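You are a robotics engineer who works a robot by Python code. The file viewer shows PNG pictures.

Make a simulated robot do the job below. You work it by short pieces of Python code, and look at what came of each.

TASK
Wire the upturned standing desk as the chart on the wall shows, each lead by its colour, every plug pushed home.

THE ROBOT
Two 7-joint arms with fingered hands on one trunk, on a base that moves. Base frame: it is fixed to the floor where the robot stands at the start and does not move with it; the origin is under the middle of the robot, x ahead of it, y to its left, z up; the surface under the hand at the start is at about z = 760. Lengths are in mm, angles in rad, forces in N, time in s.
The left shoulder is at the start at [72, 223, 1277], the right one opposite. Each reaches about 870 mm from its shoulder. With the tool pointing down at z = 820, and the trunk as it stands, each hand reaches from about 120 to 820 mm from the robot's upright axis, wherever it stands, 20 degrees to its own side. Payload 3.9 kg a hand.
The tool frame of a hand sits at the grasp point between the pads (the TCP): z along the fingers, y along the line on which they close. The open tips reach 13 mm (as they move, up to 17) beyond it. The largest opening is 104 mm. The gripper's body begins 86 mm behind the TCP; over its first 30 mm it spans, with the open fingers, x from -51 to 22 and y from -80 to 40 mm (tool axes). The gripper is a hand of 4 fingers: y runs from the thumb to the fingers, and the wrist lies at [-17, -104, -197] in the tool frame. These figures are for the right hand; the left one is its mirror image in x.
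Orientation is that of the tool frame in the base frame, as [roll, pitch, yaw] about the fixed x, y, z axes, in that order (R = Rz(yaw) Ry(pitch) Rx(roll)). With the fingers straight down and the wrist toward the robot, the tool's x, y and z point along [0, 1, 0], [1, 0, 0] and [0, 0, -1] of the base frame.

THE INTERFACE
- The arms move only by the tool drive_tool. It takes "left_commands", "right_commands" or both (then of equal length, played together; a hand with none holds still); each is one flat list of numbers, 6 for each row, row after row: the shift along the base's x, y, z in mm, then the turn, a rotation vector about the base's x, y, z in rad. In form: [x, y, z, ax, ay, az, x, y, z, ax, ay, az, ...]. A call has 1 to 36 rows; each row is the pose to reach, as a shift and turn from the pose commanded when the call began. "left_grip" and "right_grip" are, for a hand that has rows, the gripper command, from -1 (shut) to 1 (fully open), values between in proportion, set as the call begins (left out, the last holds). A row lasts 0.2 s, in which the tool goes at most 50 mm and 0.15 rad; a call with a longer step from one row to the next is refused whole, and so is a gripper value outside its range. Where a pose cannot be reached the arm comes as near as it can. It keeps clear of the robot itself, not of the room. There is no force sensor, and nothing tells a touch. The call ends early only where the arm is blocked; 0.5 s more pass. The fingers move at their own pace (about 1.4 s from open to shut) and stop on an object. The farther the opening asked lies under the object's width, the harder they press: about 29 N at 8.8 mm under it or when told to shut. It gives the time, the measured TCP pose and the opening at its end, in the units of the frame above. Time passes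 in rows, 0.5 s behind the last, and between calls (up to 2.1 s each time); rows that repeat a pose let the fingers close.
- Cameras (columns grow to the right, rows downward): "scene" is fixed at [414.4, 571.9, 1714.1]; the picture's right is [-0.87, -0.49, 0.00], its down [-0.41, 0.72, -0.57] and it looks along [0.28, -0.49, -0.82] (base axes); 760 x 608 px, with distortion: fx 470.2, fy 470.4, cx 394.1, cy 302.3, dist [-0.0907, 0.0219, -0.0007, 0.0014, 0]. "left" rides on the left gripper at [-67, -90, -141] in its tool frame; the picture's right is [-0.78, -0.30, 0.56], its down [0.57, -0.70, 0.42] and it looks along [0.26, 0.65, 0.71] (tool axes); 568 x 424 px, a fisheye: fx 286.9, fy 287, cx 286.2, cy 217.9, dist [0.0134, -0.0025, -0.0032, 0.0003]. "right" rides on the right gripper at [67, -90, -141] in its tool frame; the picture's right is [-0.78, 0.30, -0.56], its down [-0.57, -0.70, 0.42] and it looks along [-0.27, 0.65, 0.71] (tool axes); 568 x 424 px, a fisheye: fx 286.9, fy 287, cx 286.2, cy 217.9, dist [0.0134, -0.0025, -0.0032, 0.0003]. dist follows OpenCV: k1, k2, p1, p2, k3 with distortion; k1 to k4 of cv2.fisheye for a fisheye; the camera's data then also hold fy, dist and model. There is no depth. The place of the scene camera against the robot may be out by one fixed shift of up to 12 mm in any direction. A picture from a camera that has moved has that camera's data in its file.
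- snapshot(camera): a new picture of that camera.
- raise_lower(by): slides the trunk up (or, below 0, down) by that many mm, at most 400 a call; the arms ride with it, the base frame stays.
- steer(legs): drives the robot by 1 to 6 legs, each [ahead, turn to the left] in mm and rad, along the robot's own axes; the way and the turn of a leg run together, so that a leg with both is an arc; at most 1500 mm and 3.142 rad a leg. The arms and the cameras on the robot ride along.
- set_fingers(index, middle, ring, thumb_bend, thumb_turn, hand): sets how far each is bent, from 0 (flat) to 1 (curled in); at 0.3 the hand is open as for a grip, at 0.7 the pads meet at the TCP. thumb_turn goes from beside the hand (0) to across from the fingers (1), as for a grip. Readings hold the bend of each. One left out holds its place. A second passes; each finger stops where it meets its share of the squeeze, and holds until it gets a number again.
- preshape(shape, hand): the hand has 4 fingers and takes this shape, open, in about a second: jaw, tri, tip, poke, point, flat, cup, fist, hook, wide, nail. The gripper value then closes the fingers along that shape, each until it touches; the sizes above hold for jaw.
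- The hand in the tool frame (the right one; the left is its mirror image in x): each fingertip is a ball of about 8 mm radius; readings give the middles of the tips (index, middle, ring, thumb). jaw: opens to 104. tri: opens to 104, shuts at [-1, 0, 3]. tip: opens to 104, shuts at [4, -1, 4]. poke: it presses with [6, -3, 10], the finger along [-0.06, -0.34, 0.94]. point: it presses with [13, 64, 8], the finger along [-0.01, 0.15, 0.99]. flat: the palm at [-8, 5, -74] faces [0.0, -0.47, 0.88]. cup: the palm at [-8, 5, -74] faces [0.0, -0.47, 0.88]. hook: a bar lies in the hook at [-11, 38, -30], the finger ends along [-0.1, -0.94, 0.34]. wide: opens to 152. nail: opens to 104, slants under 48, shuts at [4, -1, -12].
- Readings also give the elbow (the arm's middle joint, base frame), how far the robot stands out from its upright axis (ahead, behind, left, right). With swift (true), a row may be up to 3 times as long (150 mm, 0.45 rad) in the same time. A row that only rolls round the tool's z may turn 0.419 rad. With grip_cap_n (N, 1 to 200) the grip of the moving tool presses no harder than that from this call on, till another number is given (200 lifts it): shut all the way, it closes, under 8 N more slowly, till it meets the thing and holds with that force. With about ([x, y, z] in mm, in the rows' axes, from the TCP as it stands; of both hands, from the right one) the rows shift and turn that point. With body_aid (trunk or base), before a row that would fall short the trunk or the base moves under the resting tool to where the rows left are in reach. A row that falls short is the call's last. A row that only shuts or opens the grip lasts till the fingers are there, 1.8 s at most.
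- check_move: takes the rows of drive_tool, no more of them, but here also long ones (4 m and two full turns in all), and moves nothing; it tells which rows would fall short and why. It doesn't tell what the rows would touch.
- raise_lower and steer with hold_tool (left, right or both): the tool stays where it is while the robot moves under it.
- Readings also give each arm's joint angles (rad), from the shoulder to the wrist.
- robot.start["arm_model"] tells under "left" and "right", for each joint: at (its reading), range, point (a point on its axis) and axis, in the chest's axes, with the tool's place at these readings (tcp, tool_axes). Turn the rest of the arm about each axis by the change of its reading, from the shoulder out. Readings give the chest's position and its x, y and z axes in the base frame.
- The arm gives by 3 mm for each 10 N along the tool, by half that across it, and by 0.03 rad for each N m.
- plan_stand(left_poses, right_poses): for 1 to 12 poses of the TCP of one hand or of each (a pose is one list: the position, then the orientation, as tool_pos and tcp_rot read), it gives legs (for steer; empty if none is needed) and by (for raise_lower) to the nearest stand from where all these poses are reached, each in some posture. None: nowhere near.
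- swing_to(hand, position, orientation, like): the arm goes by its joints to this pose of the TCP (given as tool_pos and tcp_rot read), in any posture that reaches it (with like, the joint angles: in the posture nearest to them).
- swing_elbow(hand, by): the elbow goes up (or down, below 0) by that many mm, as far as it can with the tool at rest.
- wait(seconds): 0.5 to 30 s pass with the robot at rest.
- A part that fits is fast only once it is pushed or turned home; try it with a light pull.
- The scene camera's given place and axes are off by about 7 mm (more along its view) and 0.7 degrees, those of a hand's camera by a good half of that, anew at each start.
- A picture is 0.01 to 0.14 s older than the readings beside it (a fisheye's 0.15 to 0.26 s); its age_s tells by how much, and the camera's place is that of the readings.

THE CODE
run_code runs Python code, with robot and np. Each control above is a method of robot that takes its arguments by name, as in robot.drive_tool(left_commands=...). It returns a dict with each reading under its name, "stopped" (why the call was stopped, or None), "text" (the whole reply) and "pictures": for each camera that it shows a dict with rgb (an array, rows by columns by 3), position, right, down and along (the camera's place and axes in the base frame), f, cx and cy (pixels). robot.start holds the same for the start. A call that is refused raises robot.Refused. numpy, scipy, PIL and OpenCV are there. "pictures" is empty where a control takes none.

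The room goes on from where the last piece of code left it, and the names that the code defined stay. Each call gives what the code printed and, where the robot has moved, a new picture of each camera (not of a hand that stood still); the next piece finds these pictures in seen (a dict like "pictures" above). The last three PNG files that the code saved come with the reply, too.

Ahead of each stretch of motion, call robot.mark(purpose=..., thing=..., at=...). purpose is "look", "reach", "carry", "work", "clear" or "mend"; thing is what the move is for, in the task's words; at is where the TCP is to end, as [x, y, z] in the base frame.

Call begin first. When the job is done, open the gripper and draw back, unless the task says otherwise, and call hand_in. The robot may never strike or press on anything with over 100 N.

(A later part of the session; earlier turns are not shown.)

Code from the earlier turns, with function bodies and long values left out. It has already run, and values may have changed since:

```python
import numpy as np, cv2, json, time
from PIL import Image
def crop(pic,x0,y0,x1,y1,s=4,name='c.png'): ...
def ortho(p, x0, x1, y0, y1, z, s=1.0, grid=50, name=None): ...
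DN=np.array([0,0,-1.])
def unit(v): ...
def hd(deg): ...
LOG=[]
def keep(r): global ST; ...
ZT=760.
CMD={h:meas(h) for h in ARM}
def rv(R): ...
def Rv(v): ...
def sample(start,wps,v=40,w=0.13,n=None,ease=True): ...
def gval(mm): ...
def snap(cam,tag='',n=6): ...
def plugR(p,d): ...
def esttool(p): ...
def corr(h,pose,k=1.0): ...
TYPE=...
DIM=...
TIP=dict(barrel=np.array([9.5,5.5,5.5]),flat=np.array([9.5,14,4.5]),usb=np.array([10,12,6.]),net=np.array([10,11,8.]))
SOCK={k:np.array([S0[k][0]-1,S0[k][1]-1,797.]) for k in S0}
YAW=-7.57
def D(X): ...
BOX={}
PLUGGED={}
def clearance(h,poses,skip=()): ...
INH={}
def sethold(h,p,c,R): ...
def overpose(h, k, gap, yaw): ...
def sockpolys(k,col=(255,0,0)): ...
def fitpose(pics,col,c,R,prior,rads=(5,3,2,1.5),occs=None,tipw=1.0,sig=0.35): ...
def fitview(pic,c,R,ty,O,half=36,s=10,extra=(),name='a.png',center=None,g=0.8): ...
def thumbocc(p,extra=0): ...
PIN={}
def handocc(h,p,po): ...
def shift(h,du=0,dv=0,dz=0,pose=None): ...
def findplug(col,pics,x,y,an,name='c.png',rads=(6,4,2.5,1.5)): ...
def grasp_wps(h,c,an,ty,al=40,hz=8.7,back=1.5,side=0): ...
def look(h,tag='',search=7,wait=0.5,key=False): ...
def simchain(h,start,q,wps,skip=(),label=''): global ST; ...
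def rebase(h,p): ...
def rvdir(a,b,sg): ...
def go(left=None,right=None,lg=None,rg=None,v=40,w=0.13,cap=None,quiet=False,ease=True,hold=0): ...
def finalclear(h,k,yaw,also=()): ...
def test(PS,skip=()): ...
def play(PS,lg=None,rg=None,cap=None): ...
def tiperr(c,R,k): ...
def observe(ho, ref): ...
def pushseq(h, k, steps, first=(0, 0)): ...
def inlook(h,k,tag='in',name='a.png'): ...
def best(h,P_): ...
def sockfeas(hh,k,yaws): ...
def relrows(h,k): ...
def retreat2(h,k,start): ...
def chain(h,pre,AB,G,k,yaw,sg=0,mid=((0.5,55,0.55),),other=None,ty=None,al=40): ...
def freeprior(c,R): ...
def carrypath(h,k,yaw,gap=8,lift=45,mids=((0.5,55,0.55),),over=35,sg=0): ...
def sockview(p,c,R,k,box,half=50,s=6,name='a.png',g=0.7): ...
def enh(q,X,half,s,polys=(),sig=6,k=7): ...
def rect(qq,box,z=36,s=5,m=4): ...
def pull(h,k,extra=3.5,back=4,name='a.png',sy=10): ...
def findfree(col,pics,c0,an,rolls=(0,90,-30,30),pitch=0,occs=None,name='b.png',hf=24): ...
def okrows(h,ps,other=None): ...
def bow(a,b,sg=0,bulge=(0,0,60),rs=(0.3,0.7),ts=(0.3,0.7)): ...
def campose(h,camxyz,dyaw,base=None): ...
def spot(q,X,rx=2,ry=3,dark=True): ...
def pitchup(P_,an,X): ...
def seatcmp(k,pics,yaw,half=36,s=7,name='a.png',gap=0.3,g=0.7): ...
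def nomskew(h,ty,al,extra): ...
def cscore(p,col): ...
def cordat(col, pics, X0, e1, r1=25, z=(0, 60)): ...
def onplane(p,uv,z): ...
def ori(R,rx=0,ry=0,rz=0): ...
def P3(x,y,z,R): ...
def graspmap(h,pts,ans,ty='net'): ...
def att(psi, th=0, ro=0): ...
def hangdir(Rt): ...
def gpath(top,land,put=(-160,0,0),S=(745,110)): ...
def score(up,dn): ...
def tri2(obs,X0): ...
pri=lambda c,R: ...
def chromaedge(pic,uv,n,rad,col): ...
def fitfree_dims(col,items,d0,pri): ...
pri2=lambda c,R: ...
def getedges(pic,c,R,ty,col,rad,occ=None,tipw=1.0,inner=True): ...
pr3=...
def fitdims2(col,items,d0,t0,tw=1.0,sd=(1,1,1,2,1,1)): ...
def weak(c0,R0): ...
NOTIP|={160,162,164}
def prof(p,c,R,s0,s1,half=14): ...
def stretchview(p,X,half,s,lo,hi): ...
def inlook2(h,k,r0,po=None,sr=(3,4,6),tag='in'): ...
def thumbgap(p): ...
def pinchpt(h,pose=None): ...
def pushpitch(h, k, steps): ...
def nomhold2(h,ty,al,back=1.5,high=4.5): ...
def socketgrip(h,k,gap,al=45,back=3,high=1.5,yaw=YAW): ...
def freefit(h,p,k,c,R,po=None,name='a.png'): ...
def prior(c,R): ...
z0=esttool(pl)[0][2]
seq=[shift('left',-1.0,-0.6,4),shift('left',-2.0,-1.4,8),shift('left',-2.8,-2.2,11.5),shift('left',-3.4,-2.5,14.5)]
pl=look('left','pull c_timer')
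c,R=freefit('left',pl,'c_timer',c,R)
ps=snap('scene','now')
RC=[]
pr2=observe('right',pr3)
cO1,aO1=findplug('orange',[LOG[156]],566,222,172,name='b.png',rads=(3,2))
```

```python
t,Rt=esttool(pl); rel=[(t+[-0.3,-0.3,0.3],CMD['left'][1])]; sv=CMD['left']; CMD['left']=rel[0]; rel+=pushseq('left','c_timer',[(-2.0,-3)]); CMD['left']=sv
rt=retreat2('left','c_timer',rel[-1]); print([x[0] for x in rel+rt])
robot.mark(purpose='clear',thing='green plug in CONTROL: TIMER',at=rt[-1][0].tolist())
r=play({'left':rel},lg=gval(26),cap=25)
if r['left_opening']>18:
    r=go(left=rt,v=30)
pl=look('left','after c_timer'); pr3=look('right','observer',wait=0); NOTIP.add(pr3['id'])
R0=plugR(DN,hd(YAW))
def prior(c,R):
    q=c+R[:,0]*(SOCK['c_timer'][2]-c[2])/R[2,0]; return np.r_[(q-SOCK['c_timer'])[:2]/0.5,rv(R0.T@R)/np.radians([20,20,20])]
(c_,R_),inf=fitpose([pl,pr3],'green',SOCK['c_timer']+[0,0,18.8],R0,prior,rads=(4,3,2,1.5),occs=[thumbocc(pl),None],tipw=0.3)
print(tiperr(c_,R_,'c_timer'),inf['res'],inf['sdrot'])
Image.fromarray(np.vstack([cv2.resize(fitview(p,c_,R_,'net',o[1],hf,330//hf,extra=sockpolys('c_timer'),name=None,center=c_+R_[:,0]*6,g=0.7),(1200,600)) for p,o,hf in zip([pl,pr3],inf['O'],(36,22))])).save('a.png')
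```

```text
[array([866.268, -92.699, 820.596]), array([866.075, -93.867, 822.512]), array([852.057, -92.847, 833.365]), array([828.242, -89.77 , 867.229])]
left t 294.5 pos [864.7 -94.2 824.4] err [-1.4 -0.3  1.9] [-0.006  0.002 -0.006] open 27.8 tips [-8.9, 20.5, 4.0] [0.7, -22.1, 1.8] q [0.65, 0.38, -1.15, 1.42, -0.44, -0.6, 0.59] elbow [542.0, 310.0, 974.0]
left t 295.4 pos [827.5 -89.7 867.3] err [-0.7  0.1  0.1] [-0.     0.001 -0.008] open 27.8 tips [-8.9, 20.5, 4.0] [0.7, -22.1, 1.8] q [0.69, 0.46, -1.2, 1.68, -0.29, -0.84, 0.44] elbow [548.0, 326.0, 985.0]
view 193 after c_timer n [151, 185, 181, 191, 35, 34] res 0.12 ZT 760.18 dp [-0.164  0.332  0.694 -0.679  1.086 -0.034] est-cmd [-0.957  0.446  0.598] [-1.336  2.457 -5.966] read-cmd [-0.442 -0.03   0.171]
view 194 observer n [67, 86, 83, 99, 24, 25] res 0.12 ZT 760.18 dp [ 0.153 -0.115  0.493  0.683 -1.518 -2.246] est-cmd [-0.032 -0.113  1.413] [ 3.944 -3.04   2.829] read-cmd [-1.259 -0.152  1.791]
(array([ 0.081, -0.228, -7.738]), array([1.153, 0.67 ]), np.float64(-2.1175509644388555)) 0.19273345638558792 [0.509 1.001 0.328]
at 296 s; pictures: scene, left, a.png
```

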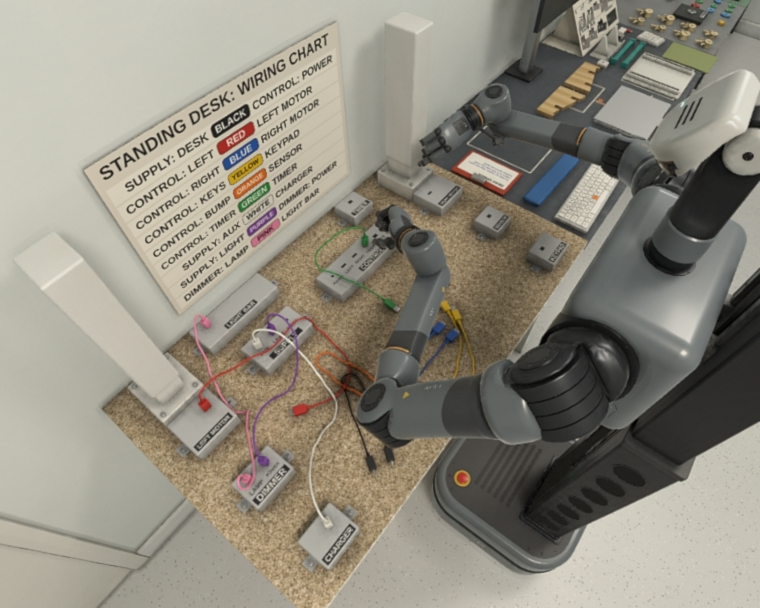

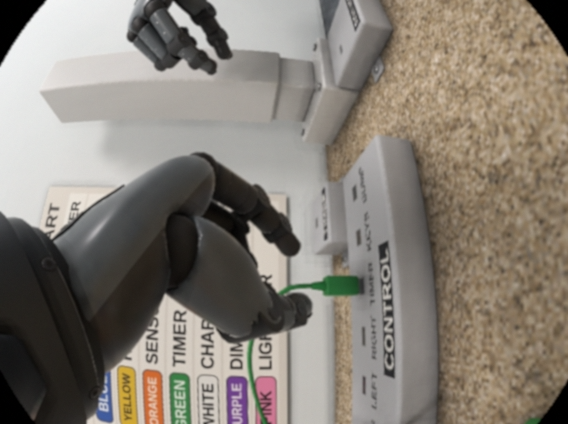

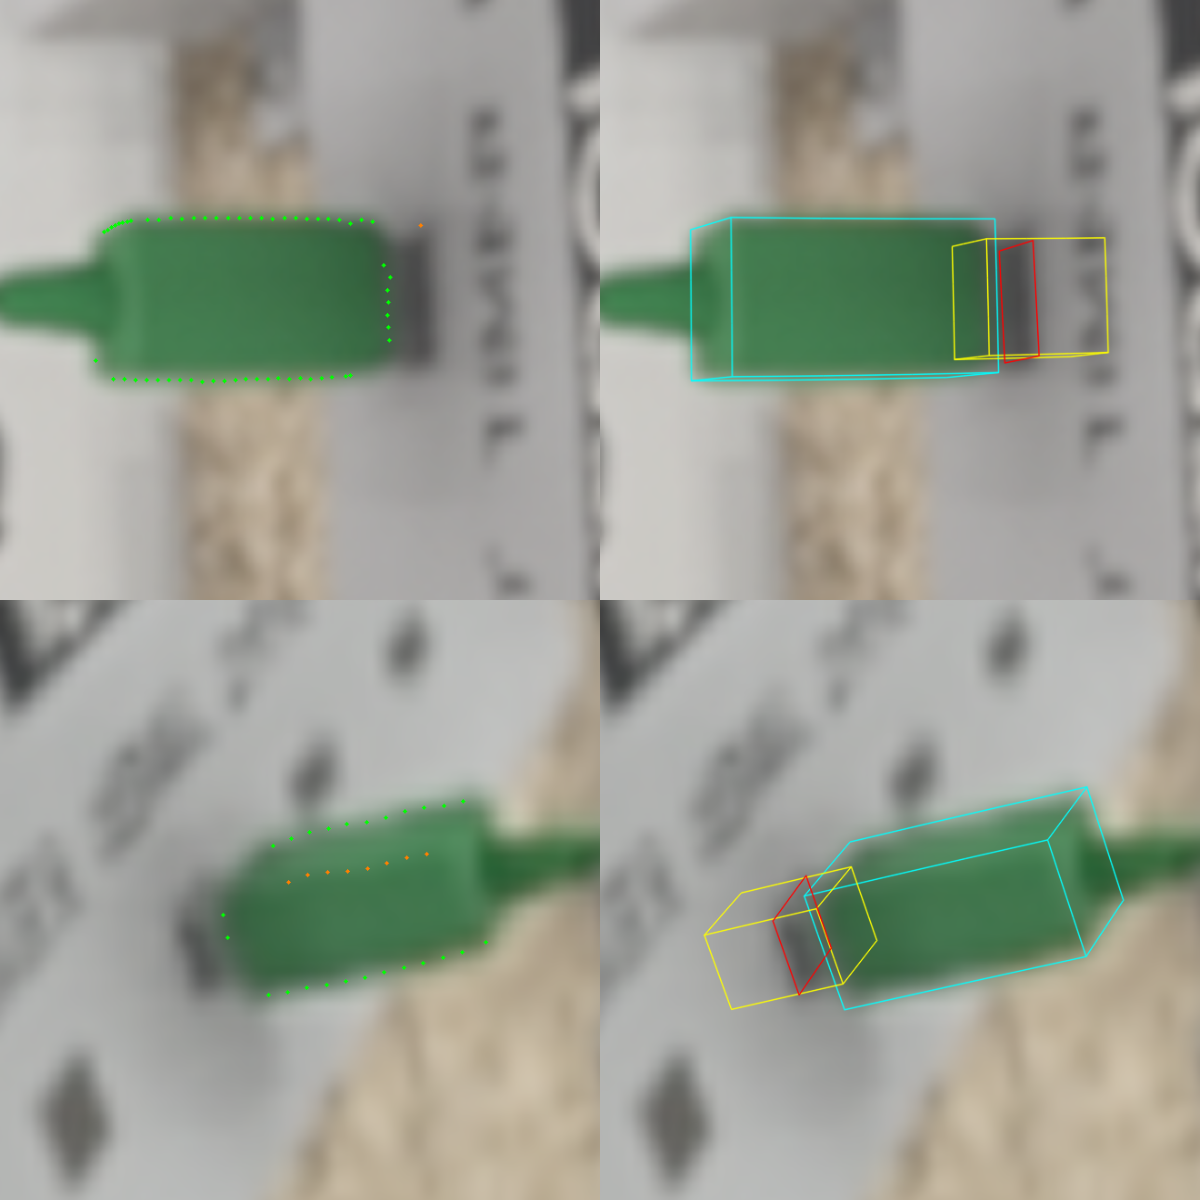

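```python
ps=snap('scene','now')
cS,RS=findfree('green',[pr3,ps],np.array([732,18,ZT+10.]),172,rolls=(0,90,35,60),pitch=-12,name='a.png')
# pinch with the thumb turned straight across from the index
print([(p['id'],p['r']['left_fingertips'][3],p['r']['left_bend'][4]) for p in (LOG[58],LOG[71])])
ABr,Gr=grasp_wps('right',cS,172,'net',al=40,hz=9.5); print(best('right',Gr))
ABl,Gl=grasp_wps('left',cO1,171.3,'usb',al=40,hz=9.5); print(best('left',Gl))
HOVl=(Gl[0]+[0,0,26],Gl[1]); HOVr=(Gr[0]+[0,0,30],Gr[1])
a=(CMD['left'][0]+[-35,10,35],CMD['left'][1]); b1=(HOVl[0]+[15,-10,55],HOVl[1])
WL=[a]+bow(a,b1,0,(25,0,20),rs=(0.4,0.8))+[b1,HOVl]
a=(CMD['right'][0]+[-25,25,10],CMD['right'][1]); b1=(HOVr[0]+[-5,-15,60],HOVr[1])
WR=bow(CMD['right'],b1,0,(-45,0,25),rs=(0.35,0.75))+[b1,HOVr]
PL=sample(CMD['left'],WL); PR=[CMD['right']]*4+sample(CMD['right'],WR); print(len(PL),len(PR),np.degrees(rvdir(CMD['right'],b1,0)))
test({'left':PL,'right':PR})
```

```text
green 0 [733.1  17.9 770.2] h 10.0 yaw 174.6 pitch -12.2 roll 8.2 res 0.17 [21, 20]
green 90 [732.4  18.  770. ] h 9.8 yaw 175.8 pitch -11.7 roll 106.5 res 0.13 [20, 18]
green 35 [732.7  17.8 770. ] h 9.8 yaw 174.1 pitch -12.1 roll 37.5 res 0.07 [20, 16]
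green 60 [732.7  17.8 770. ] h 9.8 yaw 174.1 pitch -12.1 roll 37.5 res 0.07 [20, 16]
[(58, [-3.8, -15.2, 4.5], 0.99), (71, [-5.9, -11.0, 1.9], 0.98)]
(0.83, [1.1, 0.5, -1.2, 1.1, 2.0, -1.2, -0.5])
(0.64, [1.1, 1.3, -1.9, 1.7, -0.6, 0.9, 1.9])
17 19 [-10.563  86.463 -13.768]
left
 clear: [('ringPIP', (29.2, 'desk', 18)), ('idxDIP', (36.4, 'desk', 18)), ('midPIP', (39.1, 'desk', 18)), ('thumbIP', (48.3, 'desk', 18)), ('idxPIP', (49.6, 'desk', 16))]
 ik: maxerr 0.0 0.000 minmargin 0.33 qend [ 0.321  1.259 -0.767  2.051  1.918 -1.238 -0.505] elbow [ 454.  524. 1091.]
right
 clear: [('ringPIP', (25.2, 'control', 18)), ('ringK', (25.8, 'control', 18)), ('palm', (38.4, 'control', 18)), ('idxDIP', (40.4, 'desk', 18)), ('midPIP', (43.1, 'desk', 18))]
 ik: maxerr 0.0 0.000 minmargin 0.57 qend [ 1.085  0.472 -1.444  0.815 -0.835  1.211  2.335] elbow [ 548. -259. 1073.]
  19 rows; every row is in reach
at 296 s; pictures: scene, a.png
```

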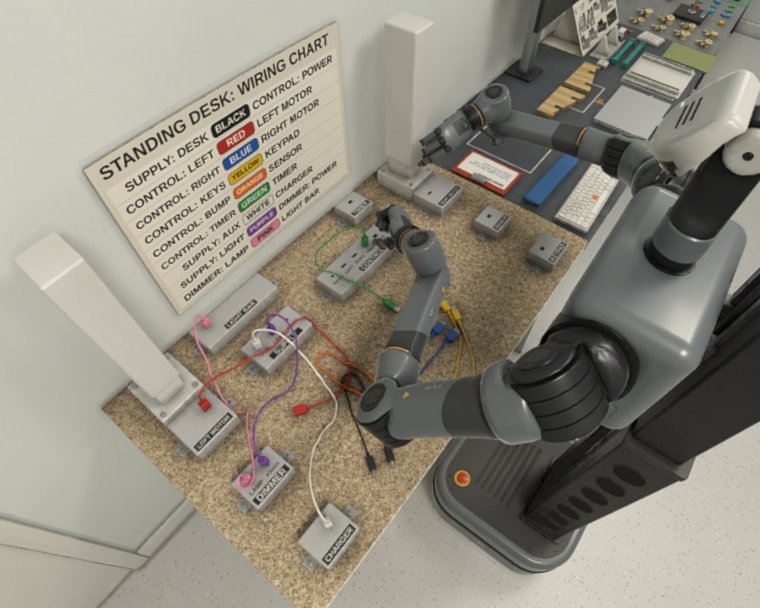

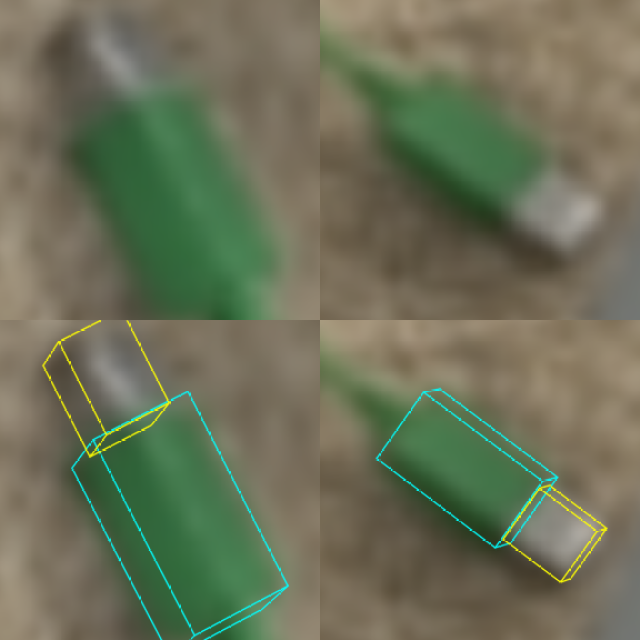

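```python
print(ST['right_bend'],ST['right_fingertips'])
robot.mark(purpose='reach',thing='second green plug',at=Gr[0].tolist())
r=keep(robot.set_fingers(thumb_turn=0.955,hand='right')); print(r['right_bend'],r['right_fingertips'],r['right_opening'],r['right_shape'],r['time'])
```

```text
[0.6, 0.93, 0.95, 0.59, 1.0] [[9.0, 20.4, 3.8], [-10.7, -4.2, -45.5], [-30.5, -7.2, -54.0], [-0.1, -22.8, 2.2]]
[0.6, 0.93, 0.95, 0.58, 0.97] [[9.0, 20.4, 3.8], [-10.7, -4.2, -45.5], [-30.5, -7.2, -54.0], [6.5, -23.4, 3.6]] 28.9 fingers 296.7
at 297 s; pictures: scene
```

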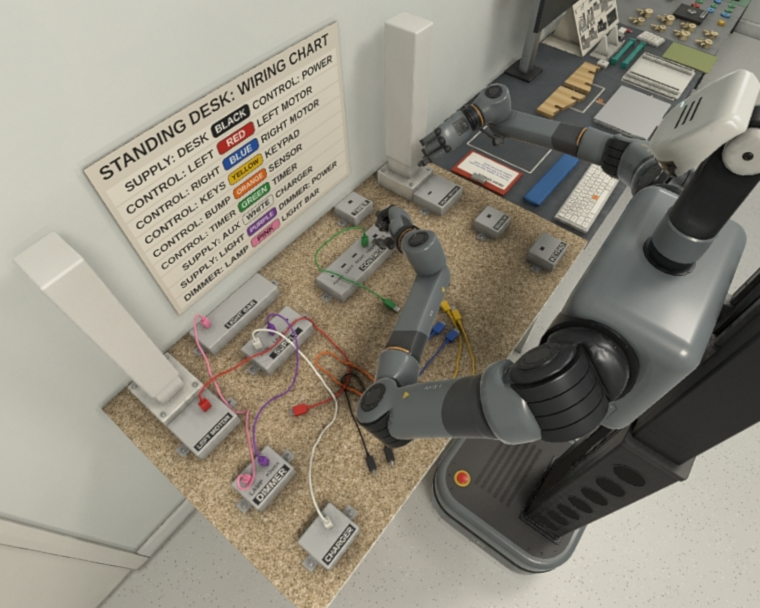

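```python
OPP={'left':False,'right':True}
def pinchframe(h,W):
    s=1 if h=='right' else -1
    i=np.array([7.7*s,W/2+3.3,4.1]); t=np.array([6.5*s,-W/2-6.8,3.8]) if OPP[h] else np.array([0.,-W/2-6.6,3.0])
    y=unit(i-t); z=unit(np.array([0,0,1.])-y*y[2]); return (i+t)/2,np.array([np.cross(y,z),y,z]).T
for al in (28,33,38):
    ABr,Gr=grasp_wps('right',cS,174,'net',al=al,hz=10); clearance('right',[Gr])
ABr,Gr=grasp_wps('right',cS,174,'net',al=32,hz=10); HOVr=(Gr[0]+[0,0,28],Gr[1])
b1=(HOVr[0]+[-5,-15,60],HOVr[1]); WR=bow(CMD['right'],b1,0,(-45,0,25),rs=(0.35,0.75))+[b1,HOVr]
OPP['left']=True
for al in (36,40,44):
    ABl,Gl=grasp_wps('left',cO1,171.3,'usb',al=al,hz=8.8); clearance('left',[Gl])
ABl,Gl=grasp_wps('left',cO1,171.3,'usb',al=40,hz=8.8); HOVl=(Gl[0]+[0,0,26],Gl[1])
a=(CMD['left'][0]+[-35,10,35],CMD['left'][1]); b1=(HOVl[0]+[15,-10,55],HOVl[1])
WL=[a]+bow(a,b1,0,(25,0,20),rs=(0.4,0.8))+[b1,HOVl]
PL=sample(CMD['left'],WL); PR=[CMD['right']]*4+sample(CMD['right'],WR); test({'left':PL,'right':PR})
sv=INH.get('right'); INH['right']=nomhold2('right','net',44,1.5,1); finalclear('right','timer',YAW); H=overpose('right','timer',8,YAW); print(H[0],H[1].round(2)); INH['right']=sv
sv=INH['left']; INH['left']=nomhold2('left','net',40,1.5,2.5); finalclear('left','c_bump',YAW); INH['left']=sv
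```

```text
clear: [('idxDIP', (14.9, 'desk', 0)), ('ringPIP', (16.6, 'desk', 0)), ('ringK', (19.0, 'control', 0)), ('thumbIP', (20.6, 'desk', 0)), ('midPIP', (22.9, 'desk', 0))]
 ik: maxerr 0.0 0.000 minmargin 0.69 qend [ 1.002  0.386 -1.274  0.725 -1.031  1.265  1.986] elbow [ 541. -241. 1048.]
 clear: [('ringK', (10.9, 'control', 0)), ('ringPIP', (11.8, 'desk', 0)), ('idxDIP', (14.3, 'desk', 0)), ('palm', (16.0, 'control', 0)), ('thumbIP', (18.9, 'desk', 0))]
 ik: maxerr 0.0 0.000 minmargin 0.51 qend [ 1.025  0.298 -1.287  0.549 -0.979  1.367  1.954] elbow [ 546. -215. 1047.]
 clear: [('ringK', (2.8, 'control', 0)), ('ringPIP', (6.9, 'desk', 0)), ('palm', (7.7, 'control', 0)), ('flange', (12.9, 'plug c_timer', 0)), ('idxDIP', (13.6, 'desk', 0))]
 ik: maxerr 0.0 0.000 minmargin 0.23 qend [ 1.062  0.154 -1.317  0.267 -0.914  1.499  1.887] elbow [ 550. -172. 1047.]
 clear: [('ringPIP', (7.7, 'desk', 0)), ('idxDIP', (12.7, 'desk', 0)), ('thumbIP', (16.7, 'desk', 0)), ('midPIP', (16.7, 'desk', 0)), ('idxPIP', (28.8, 'desk', 0))]
 ik: maxerr 0.0 0.000 minmargin 0.60 qend [ 0.723  1.274 -1.263  1.918  2.153 -1.117 -0.912] elbow [ 510.  504. 1126.]
 clear: [('ringPIP', (3.7, 'desk', 0)), ('idxDIP', (12.1, 'desk', 0)), ('midPIP', (14.1, 'desk', 0)), ('thumbIP', (15.1, 'desk', 0)), ('idxPIP', (27.3, 'desk', 0))]
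 ik: maxerr 0.0 0.000 minmargin 0.66 qend [ 0.715  1.228 -1.247  1.854  2.178 -1.188 -0.895] elbow [ 515.  498. 1115.]
 clear: [('ringPIP', (-0.3, 'desk', 0)), ('idxDIP', (11.4, 'desk', 0)), ('midPIP', (11.4, 'desk', 0)), ('thumbIP', (13.5, 'desk', 0)), ('idxPIP', (25.6, 'desk', 0))]
 ik: maxerr 0.0 0.000 minmargin 0.66 qend [ 0.71   1.183 -1.234  1.788  2.202 -1.257 -0.877] elbow [ 520.  491. 1105.]
left
 clear: [('ringPIP', (29.7, 'desk', 16)), ('idxDIP', (38.1, 'desk', 17)), ('midPIP', (40.1, 'desk', 16)), ('thumbIP', (41.1, 'desk', 16)), ('idxPIP', (53.3, 'desk', 17))]
 ik: maxerr 0.0 0.000 minmargin 0.37 qend [ 0.446  1.195 -0.871  1.926  2.039 -1.353 -0.767] elbow [ 479.  509. 1083.]
right
 clear: [('ringPIP', (30.5, 'control', 17)), ('ringK', (38.5, 'control', 17)), ('idxDIP', (42.4, 'desk', 17)), ('palm', (44.4, 'control', 17)), ('thumbIP', (47.3, 'desk', 17))]
 ik: maxerr 0.0 0.000 minmargin 0.69 qend [ 1.077  0.405 -1.38   0.725 -0.884  1.31   2.019] elbow [ 550. -241. 1066.]
  18 rows; every row is in reach
right timer -7.57 [('wrist|Rcol', 17.2), ('idxDIP|timer', 20.7), ('thumbIP|timer', 30.9), ('idxPIP|timer', 33.9)] cam [ 862. -162.] 73 | ik [(1.0, [0.89, 0.65, -0.84, 1.03, 1.7, -0.56, -1.77])]
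[ 993.991 -206.421  840.244] [[-0.68  0.16  0.71]
 [ 0.14  0.99 -0.08]
 [-0.72  0.04 -0.69]]
left c_bump -7.57 [('idxDIP|control', 20.5), ('thumbIP|control', 29.9), ('thumbIP|c_timer', 34.4), ('idxPIP|control', 35.8)] cam [722.  27.] 63 | ik [(0.56, [0.71, 0.16, -1.04, 1.28, 0.15, -0.52, -0.44])]
at 297 s; pictures: scene
```

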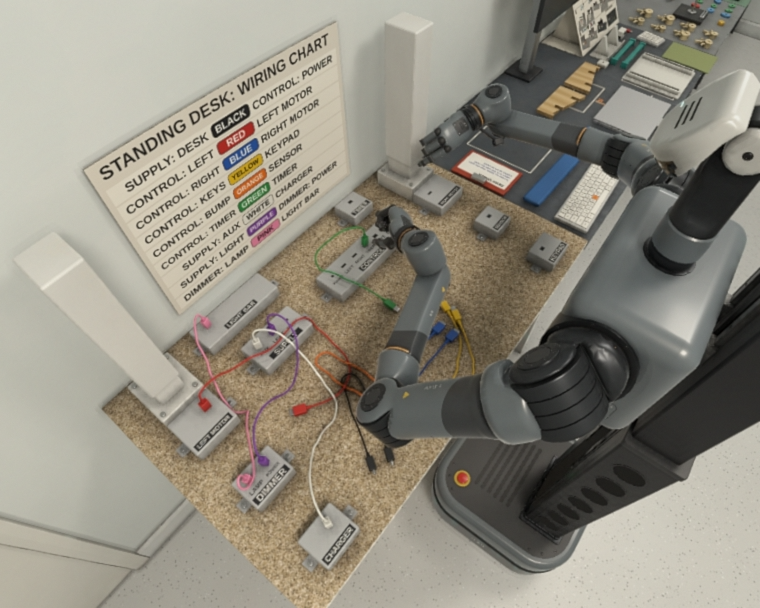

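```python
ABr,Gr=grasp_wps('right',cS,174,'net',al=30,hz=10); HOVr=(Gr[0]+[0,0,28],Gr[1])
b1=(HOVr[0]+[-5,-15,60],HOVr[1]); WR=bow(CMD['right'],b1,0,(-45,0,25),rs=(0.35,0.75))+[b1,HOVr]
PR=[CMD['right']]*4+sample(CMD['right'],WR)
if test({'left':PL,'right':PR}):
    robot.mark(purpose='reach',thing='second green plug (right hand), orange plug (left hand)',at=Gr[0].tolist())
    r=play({'left':PL,'right':PR},cap=18)
    pr=look('right','at greenS'); pl=look('left','at orange1',wait=0)
```

```text
left
 clear: [('ringPIP', (29.7, 'desk', 16)), ('idxDIP', (38.1, 'desk', 17)), ('midPIP', (40.1, 'desk', 16)), ('thumbIP', (41.1, 'desk', 16)), ('idxPIP', (53.3, 'desk', 17))]
 ik: maxerr 0.0 0.000 minmargin 0.37 qend [ 0.446  1.195 -0.871  1.926  2.039 -1.353 -0.767] elbow [ 479.  509. 1083.]
right
 clear: [('ringPIP', (31.7, 'control', 17)), ('ringK', (41.6, 'control', 17)), ('idxDIP', (42.6, 'desk', 17)), ('palm', (47.4, 'control', 17)), ('thumbIP', (48.0, 'desk', 17))]
 ik: maxerr 0.0 0.000 minmargin 0.72 qend [ 1.071  0.435 -1.369  0.784 -0.91   1.272  2.027] elbow [ 548. -250. 1068.]
  18 rows; every row is in reach
left t 300.8 pos [575.4 218.7 793.3] err [ 0.2  0.9 -0.1] [0.001 0.003 0.005] open 27.8 tips [-8.9, 20.5, 4.0] [0.7, -22.1, 1.8] q [0.51, 1.23, -0.95, 1.92, 2.09, -1.31, -0.78] elbow [486.0, 508.0, 1094.0]
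right t 300.8 pos [743.3  18.8 798.1] err [0.8 0.6 0.1] [-0.005  0.003 -0.003] open 28.9 tips [9.0, 20.4, 3.8] [6.5, -23.4, 3.6] q [1.02, 0.4, -1.23, 0.76, -1.06, 1.32, 2.05] elbow [544.0, -243.0, 1055.0]
view 196 at greenS n [84, 37, 31, 56, 46, 33] res 0.19 ZT 760.15 dp [-1.156  0.034 -0.092 -1.099  1.334 -1.406] est-cmd [0.609 0.645 0.257] [-2.744 -1.253 -2.896] read-cmd [0.9   0.642 0.374]
view 197 at orange1 n [56, 41, 52, 15, 21, 48] res 0.31 ZT 760.16 dp [ 0.392 -0.361  0.703 -0.501 -0.635  0.049] est-cmd [0.22  0.336 1.564] [1.27  2.462 5.554] read-cmd [0.297 0.845 0.095]
at 301 s; pictures: scene, right, left
```

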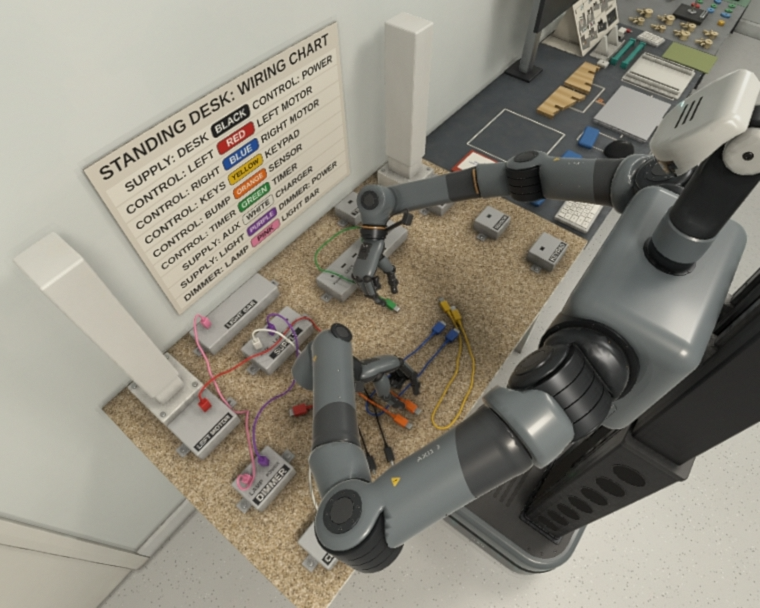

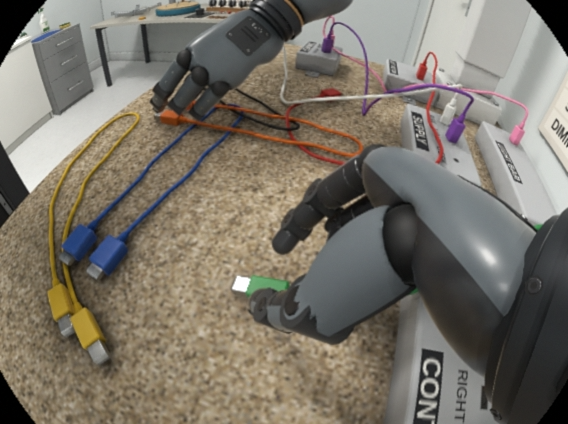

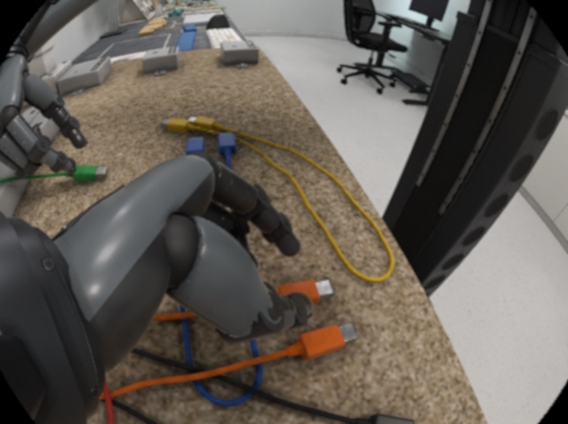

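```python
NOTIP.add(pl['id'])
pri=lambda c,R: np.array([(c[2]-ZT-10)/3,(R[2,0]+0.2)/0.15,R[2,1]/0.25])
(cS,RS),inf=fitpose([pr,pl],'green',cS,plugR(hd(174)+[0,0,-0.2],DN)@Rv([0.12,0,0]),pri,rads=(6,4,2.5,1.5),tipw=0.5,occs=[thumbocc(pr),handocc('right',pr,pl)])
print(cS-[0,0,ZT],'yaw %.1f pitch %.1f roll %.1f'%(np.degrees(np.arctan2(RS[1,0],RS[0,0])),np.degrees(np.arcsin(RS[2,0])),np.degrees(np.arctan2(-RS[2,1],-RS[2,2]))),inf['res'],inf['n'],inf['sdrot'])
Image.fromarray(np.vstack([cv2.resize(fitview(p,cS,RS,'net',o[1],hf,330//hf,name=None,center=cS+RS[:,0]*4,g=0.8),(1200,600)) for p,o,hf in zip([pr,pl],inf['O'],(40,26))])).save('a.png')
```

```text
[733.549  18.665  10.064] yaw 175.0 pitch -13.1 roll -8.6 0.20360976641202697 [52, 35] [1.545 0.768 0.522]
at 301 s; pictures: a.png
```

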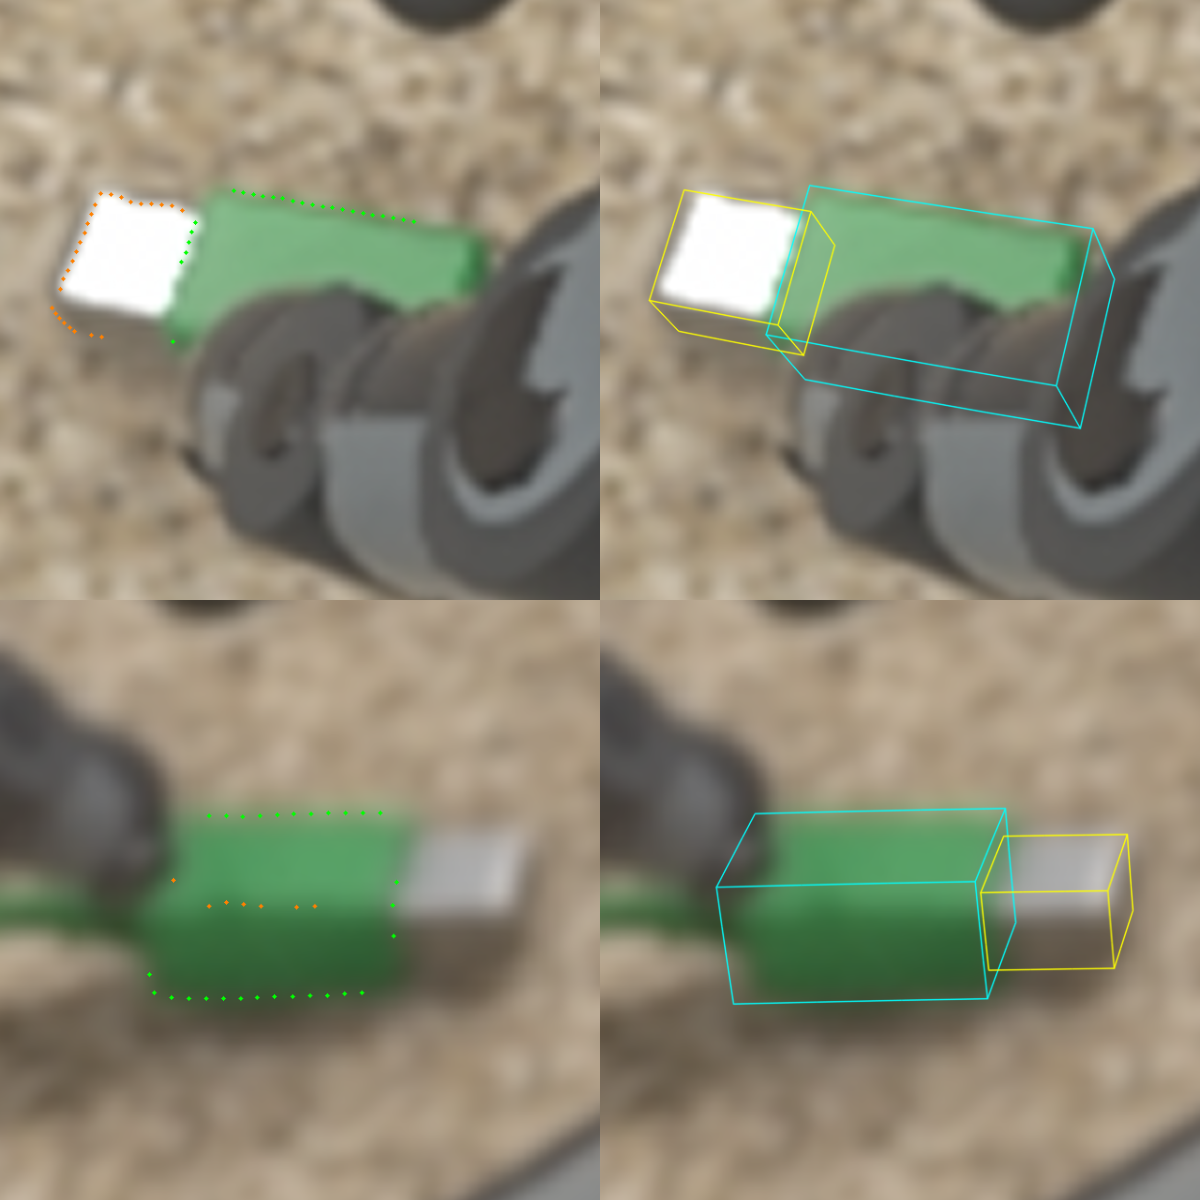

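```python
ABr,Gr=grasp_wps('right',cS,175,'net',al=30,hz=10.3,back=1.5); Gc=corr('right',Gr)
r=go(right=[Gc],v=14,cap=18)
if not r['bad']:
    r=keep(robot.set_fingers(index=0.85,thumb_bend=0.85,hand='right')); print(r['right_bend'],r['right_fingertips'],r['right_opening'],r['time'],r['right_tool_pos']-Gc[0])
    pr=look('right','closed greenS'); pl2=observe('left',pl); NOTIP.add(pl2['id'])
    def hold_two(h,p,po,col,c,R,name='a.png',sr=(0.15,0.2),sz=3):
        ty=TYPE[col]; R0=R; c0=c
        pri=lambda c,R: np.array([(c[2]-c0[2])/sz,(R[2,0]-R0[2,0])/sr[0],R[2,1]/sr[1]])
        P=[p]+([po] if po is not None else [])
        (c,R),inf=fitpose(P,col,c,R,pri,rads=(5,3,2,1.5),tipw=0.5,occs=[thumbocc(p)]+([handocc(h,p,po)] if po is not None else []))
        PIN[h]=dict(col=col); sethold(h,p,c,R); rebase(h,p)
        print(c-[0,0,ZT],'yaw %.1f pitch %.1f roll %.1f'%(np.degrees(np.arctan2(R[1,0],R[0,0])),np.degrees(np.arcsin(R[2,0])),np.degrees(np.arctan2(-R[2,1],-R[2,2]))),inf['res'],inf['n'],inf['sdrot'])
        Image.fromarray(np.vstack([cv2.resize(fitview(q,c,R,ty,o[1],hf,330//hf,name=None,center=c+R[:,0]*4,g=0.8),(1100,550)) for q,o,hf in zip(P,inf['O'],(40,26))])).save(name); return c,R
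    c,R=hold_two('right',pr,pl2,'green',cS,RS)
```

```text
right t 302.1 pos [744.2  19.  768.9] err [ 1.5  0.5 -1.1] [ 0.002  0.002 -0.006] open 28.9 tips [9.0, 20.4, 3.8] [6.5, -23.4, 3.6] q [1.01, 0.32, -1.24, 0.61, -1.04, 1.34, 1.96] elbow [539.0, -224.0, 1046.0]
[0.59, 0.93, 0.95, 0.65, 0.97] [[9.0, 21.8, 4.4], [-10.7, -4.2, -45.5], [-30.5, -7.2, -54.0], [7.1, -3.9, -2.0]] 12.0 303.3 [ 1.681  0.369 -1.045]
view 198 closed greenS n [86, 30, 37, 37, 57, 50] res 0.20 ZT 760.13 dp [-0.548  0.409  0.961 -1.769  0.686 -0.579] est-cmd [0.788 0.322 0.486] [ 2.389  1.278 -5.92 ] read-cmd [ 1.681  0.269 -1.045]
in hand [11.446  7.55   5.047] tips in plug frame [-7.883 11.902  2.375] [ -0.676 -13.198  -3.268]
pinch in plug frame [-4.28  -0.648 -0.447]
[732.231  28.049  11.725] yaw -161.1 pitch -18.8 roll 5.6 0.3230026538890105 [53, 21] [3.832 0.949 0.745]
at 307 s; pictures: scene, right, a.png
```

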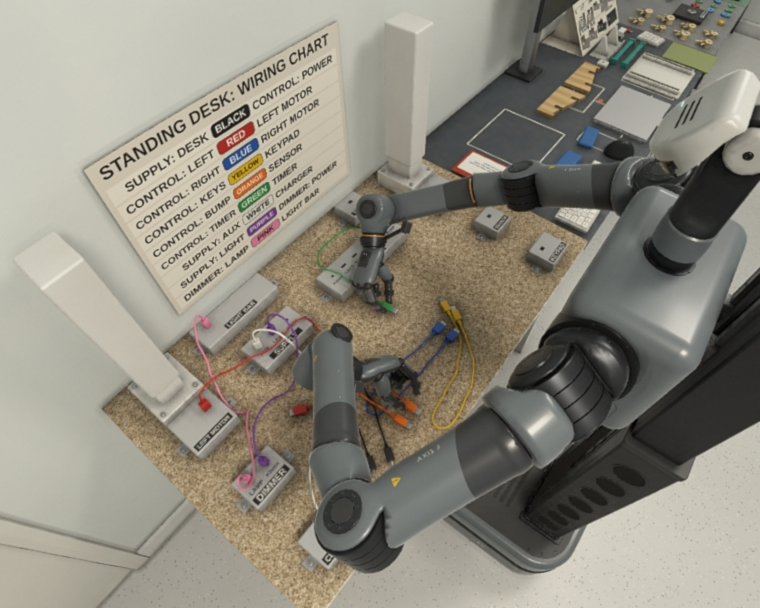

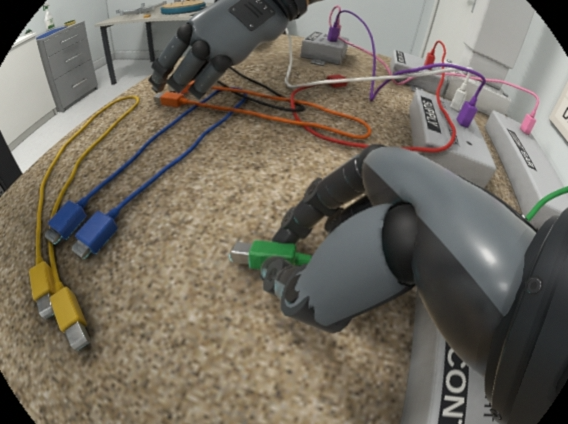

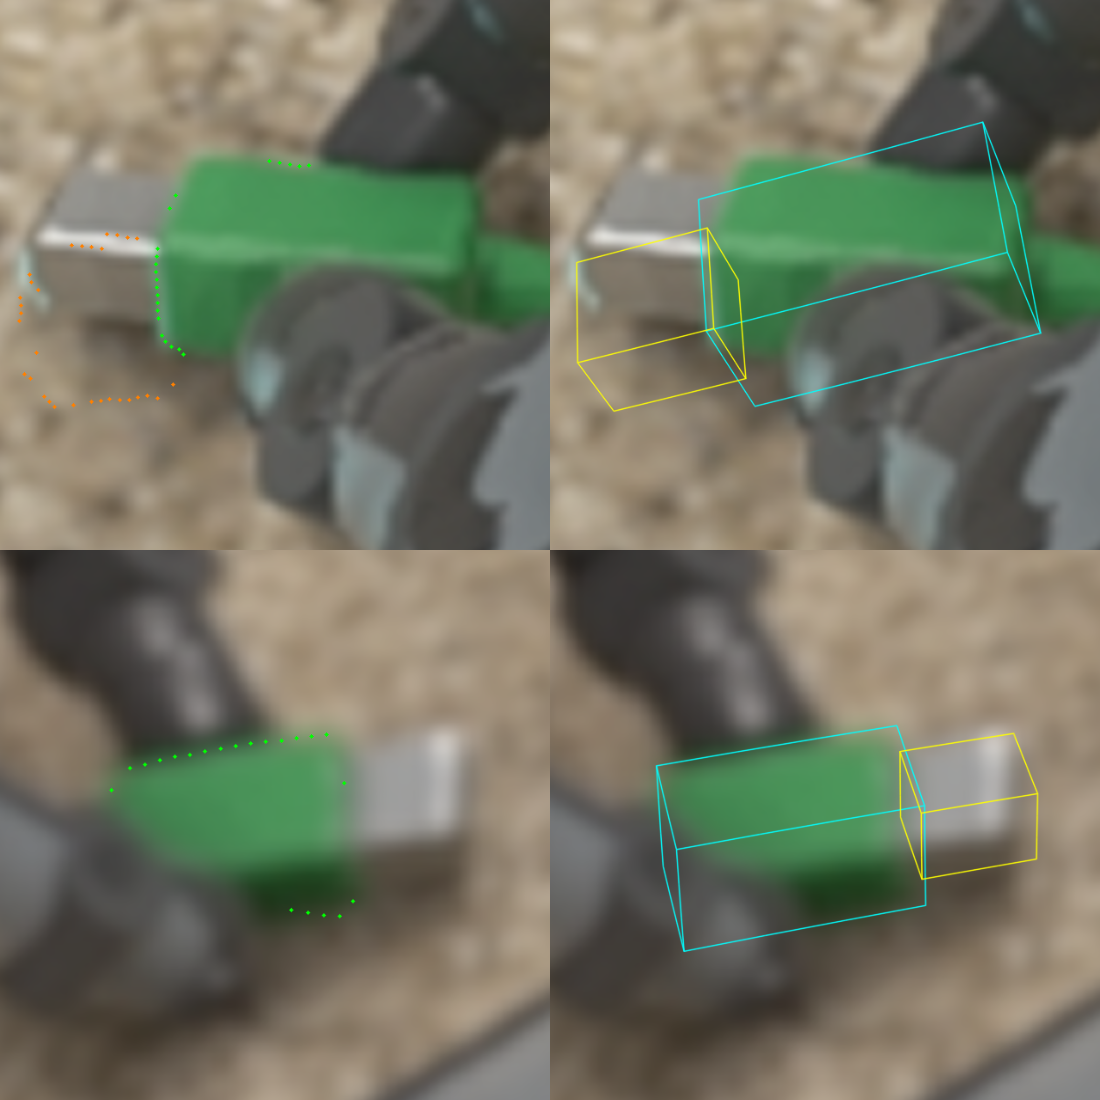

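```python
res=[]
for ro in (-20,20,-35,35):
    R0=plugR(hd(175)+[0,0,-0.2],DN)@Rv(np.radians([ro,0,0])); c0=np.array([733,28.5,ZT+11.5])
    pri=lambda c,R: np.r_[(c-c0)/5,rv(R0.T@R)/0.3]
    (c,R),inf=fitpose([pr,pl2],'green',c0,R0,pri,rads=(4,3,2,1.5),tipw=0.3,occs=[thumbocc(pr),handocc('right',pr,pl2)])
    res.append((inf['res'],c,R,inf)); print(ro,c-[0,0,ZT],'yaw %.1f pitch %.1f roll %.1f'%(np.degrees(np.arctan2(R[1,0],R[0,0])),np.degrees(np.arcsin(R[2,0])),np.degrees(np.arctan2(-R[2,1],-R[2,2]))),round(inf['res'],2),inf['n'])
_,c,R,inf=min(res,key=lambda t:t[0]/sum(t[3]['n']))
sethold('right',pr,c,R); rebase('right',pr); print(pr['r']['right_fingertips'],pr['r']['right_bend'])
t,Rt=esttool(pr); print(t+np.array(pr['r']['right_fingertips'])@Rt.T-[0,0,ZT])
Image.fromarray(np.vstack([cv2.resize(fitview(q,c,R,'net',o[1],hf,330//hf,name=None,center=c+R[:,0]*4,g=0.8),(1100,550)) for q,o,hf in zip([pr,pl2],inf['O'],(40,26))])).save('a.png')
```

```text
-20 [732.77   27.364  12.251] yaw 178.4 pitch -8.8 roll -10.8 0.27 [70, 15]
20 [732.689  28.358  11.704] yaw -179.2 pitch -8.2 roll 24.6 0.21 [85, 25]
-35 [732.778  27.409  12.327] yaw 179.0 pitch -8.8 roll -11.5 0.23 [68, 15]
35 [732.689  28.358  11.705] yaw -179.2 pitch -8.2 roll 24.6 0.21 [85, 25]
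in hand [11.082  7.92   4.855] tips in plug frame [-3.945 12.758 -4.343] [ -3.364 -13.288   1.575]
pinch in plug frame [-3.655 -0.265 -1.384]
[[9.0, 21.8, 4.4], [-10.7, -4.2, -45.5], [-30.5, -7.2, -54.0], [9.3, -4.3, -1.3]] [0.59, 0.93, 0.95, 0.65, 0.97]
[[736.601  41.823  10.929]
 [774.792  10.583  44.388]
 [795.565   4.655  41.808]
 [735.609  15.657  16.236]]
at 307 s; pictures: a.png
```

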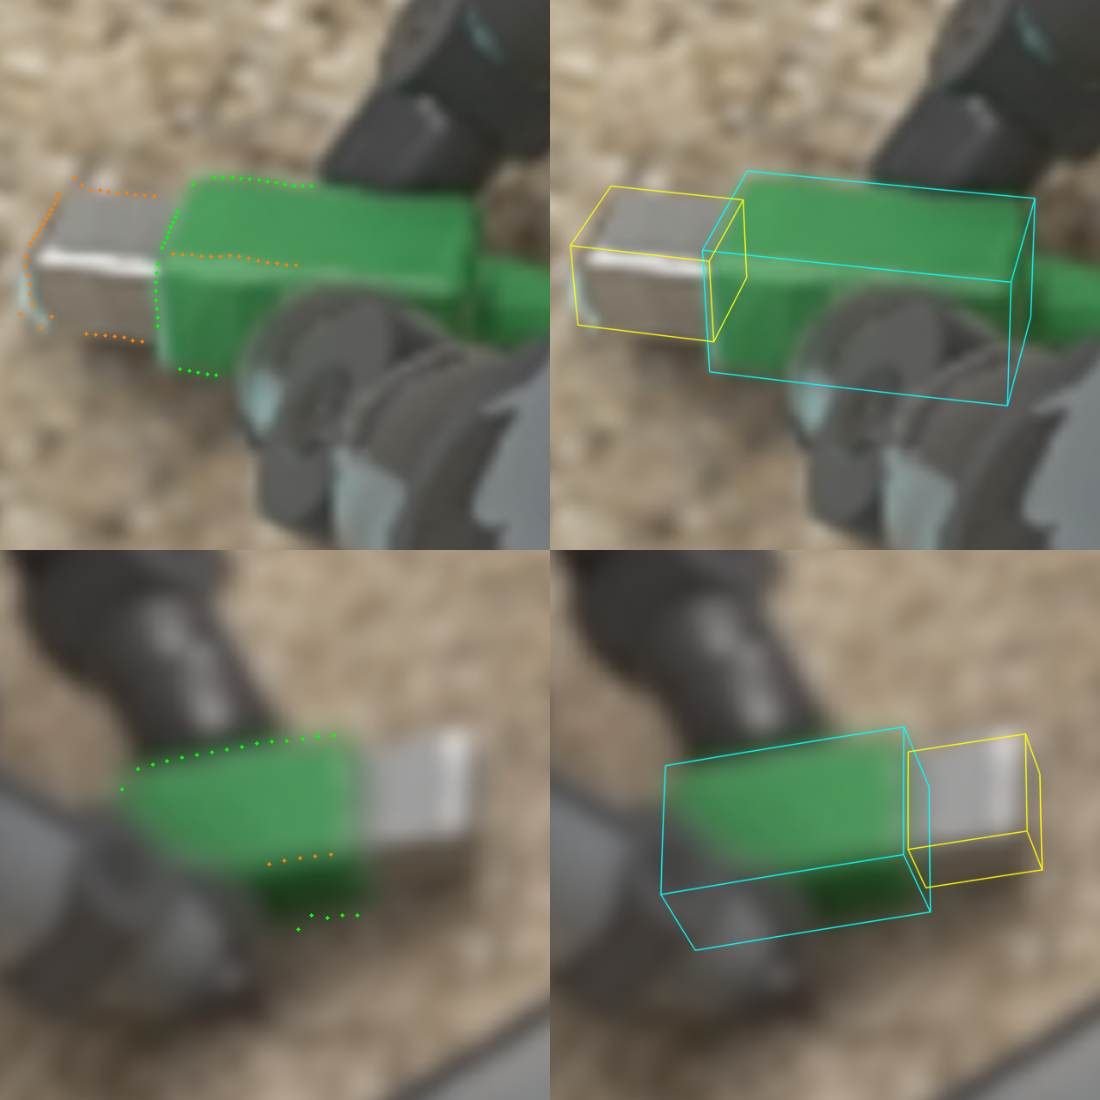

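```python
finalclear('right','timer',YAW); H=overpose('right','timer',-9,YAW); print(H[0],H[1].round(2)); print(BOX['Rcol'],D(H[0]+H[1]@np.array([-17,-104,-197])),(H[0]+H[1]@np.array([-17,-104,-197]))[2]-ZT)
for ro in (0,12,25):
    sv=INH['right']; INH['right']=(sv[0],sv[1]@Rv(np.radians([-ro,0,0]))); finalclear('right','timer',YAW); INH['right']=sv
for ro in (12,):
    sv=INH['right']; INH['right']=(sv[0],sv[1]@Rv(np.radians([ro,0,0]))); finalclear('right','timer',YAW); INH['right']=sv
```

```text
right timer -7.57 [('wrist|Rcol', -58.0), ('flange|Rcol', -13.1), ('cam|Rcol', -2.2), ('cam|Rplate', 22.1)] cam [ 914. -228.] 50 | ik []
[ 998.212 -216.03   824.215] [[-0.63 -0.26  0.73]
 [-0.05  0.95  0.29]
 [-0.77  0.15 -0.62]]
(925, 1007, -314, -241, 430) [ 933.496 -251.629] 183.34088461862632
right timer -7.57 [('wrist|Rcol', -58.0), ('flange|Rcol', -13.1), ('cam|Rcol', -2.2), ('cam|Rplate', 22.1)] cam [ 914. -228.] 50 | ik []
right timer -7.57 [('wrist|Rcol', -29.9), ('flange|Rcol', 2.2), ('idxDIP|timer', 23.4), ('cam|Rplate', 24.6)] cam [ 885. -205.] 50 | ik [(0.53, [0.93, 0.37, -0.13, 0.56, 1.58, -1.04, -2.42])]
right timer -7.57 [('wrist|Rcol', 12.5), ('idxDIP|timer', 23.4), ('flange|Rcol', 27.5), ('thumbIP|timer', 28.1)] cam [ 859. -173.] 50 | ik [(0.92, [0.72, 0.52, -0.45, 1.03, 1.58, -0.64, -1.96])]
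right timer -7.57 [('wrist|Rcol', -58.0), ('flange|Rcol', -22.7), ('cam|Rcol', -19.0), ('palm2|Rcol', 15.4)] cam [ 948. -245.] 50 | ik []
at 307 s; pictures: none, as the robot has not moved
```

```python
sv=INH['right']; OPP['right']=False
for al in (38,44,50,56):
    INH['right']=nomhold2('right','net',al,1.5,1); print(al,end=' '); finalclear('right','timer',YAW)
    c_,R_=INH['right']; INH['right']=(c_,Rv([0,0,np.radians(-15)])@R_); print('  crept',end=' '); finalclear('right','timer',YAW)
INH['right']=sv
for al in (30,34,38):
    ABr,Gr=grasp_wps('right',np.array([733,26,0.]),178,'net',al=al,hz=10); clearance('right',[Gr]); print(np.degrees(rv(Gr[1]@CMD['right'][1].T)))
```

```text
38 right timer -7.57 [('thumbIP|timer', 19.0), ('idxDIP|timer', 23.3), ('wrist|Rcol', 34.5), ('thumbbase|timer', 37.7)] cam [ 846. -147.] 38 | ik [(1.03, [0.98, 0.77, -1.47, 1.06, 0.77, 0.28, -0.3])]
  crept right timer -7.57 [('thumbIP|timer', 12.5), ('idxDIP|timer', 29.3), ('thumbbase|timer', 31.2), ('cam|control', 32.5)] cam [ 836. -122.] 28 | ik [(0.99, [0.71, 0.64, -0.99, 1.02, 0.39, 0.21, -0.1])]
44 right timer -7.57 [('thumbIP|timer', 21.6), ('idxDIP|timer', 24.2), ('wrist|Rcol', 24.6), ('ringPIP|wall', 34.2)] cam [ 848. -147.] 55 | ik [(0.95, [0.72, 0.54, -0.54, 1.08, 1.52, -0.54, -1.65])]
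  crept right timer -7.57 [('thumbIP|timer', 15.7), ('idxDIP|timer', 29.6), ('ringPIP|wall', 32.2), ('thumbbase|timer', 37.1)] cam [ 838. -122.] 46 | ik [(1.06, [0.85, 0.74, -1.22, 1.1, 0.78, 0.14, -0.22])]
50 right timer -7.57 [('wrist|Rcol', 14.3), ('thumbIP|timer', 24.0), ('idxDIP|timer', 25.0), ('ringPIP|wall', 28.1)] cam [ 853. -147.] 72 | ik [(0.99, [0.85, 0.63, -0.77, 1.02, 1.7, -0.52, -1.56])]
  crept right timer -7.57 [('thumbIP|timer', 18.8), ('ringPIP|wall', 26.0), ('idxDIP|timer', 29.8), ('wrist|Rcol', 33.3)] cam [ 842. -122.] 64 | ik [(1.03, [0.75, 0.63, -0.74, 1.13, 1.49, -0.34, -1.18])]
56 right timer -7.57 [('wrist|Rcol', 4.9), ('ringPIP|wall', 22.1), ('idxDIP|timer', 25.6), ('thumbIP|timer', 26.2)] cam [ 860. -147.] 88 | ik [(0.89, [0.88, 0.55, -0.66, 0.93, 1.58, -0.68, -1.49])]
  crept right timer -7.57 [('ringPIP|wall', 19.8), ('thumbIP|timer', 21.7), ('wrist|Rcol', 23.2), ('idxDIP|timer', 29.8)] cam [ 847. -122.] 81 | ik [(1.04, [0.83, 0.65, -0.82, 1.08, 1.53, -0.4, -1.09])]
 clear: [('idxDIP', (12.9, 'desk', 0)), ('ringPIP', (13.7, 'desk', 0)), ('ringK', (15.0, 'control', 0)), ('midPIP', (20.4, 'desk', 0)), ('thumbIP', (24.6, 'desk', 0))]
 ik: maxerr 0.0 0.000 minmargin 0.75 qend [ 0.996  0.433 -1.274  0.841 -1.105  1.166  2.248] elbow [ 537. -254. 1050.]
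[ -5.853   0.674 -10.533]
 clear: [('ringK', (8.5, 'control', 0)), ('ringPIP', (9.7, 'desk', 0)), ('idxDIP', (12.1, 'desk', 0)), ('midPIP', (17.7, 'desk', 0)), ('palm', (19.6, 'control', 0))]
 ik: maxerr 0.0 0.000 minmargin 0.69 qend [ 1.01   0.376 -1.277  0.728 -1.071  1.241  2.232] elbow [ 542. -238. 1049.]
[ -6.079   4.669 -10.324]
 clear: [('ringK', (2.1, 'control', 0)), ('ringPIP', (5.7, 'desk', 0)), ('idxDIP', (11.3, 'desk', 0)), ('palm', (13.0, 'control', 0)), ('midPIP', (15.0, 'desk', 0))]
 ik: maxerr 0.0 0.000 minmargin 0.56 qend [ 1.028  0.307 -1.284  0.594 -1.035  1.321  2.209] elbow [ 546. -218. 1048.]
[ -6.301   8.665 -10.106]
at 307 s; pictures: none, as the robot has not moved
```

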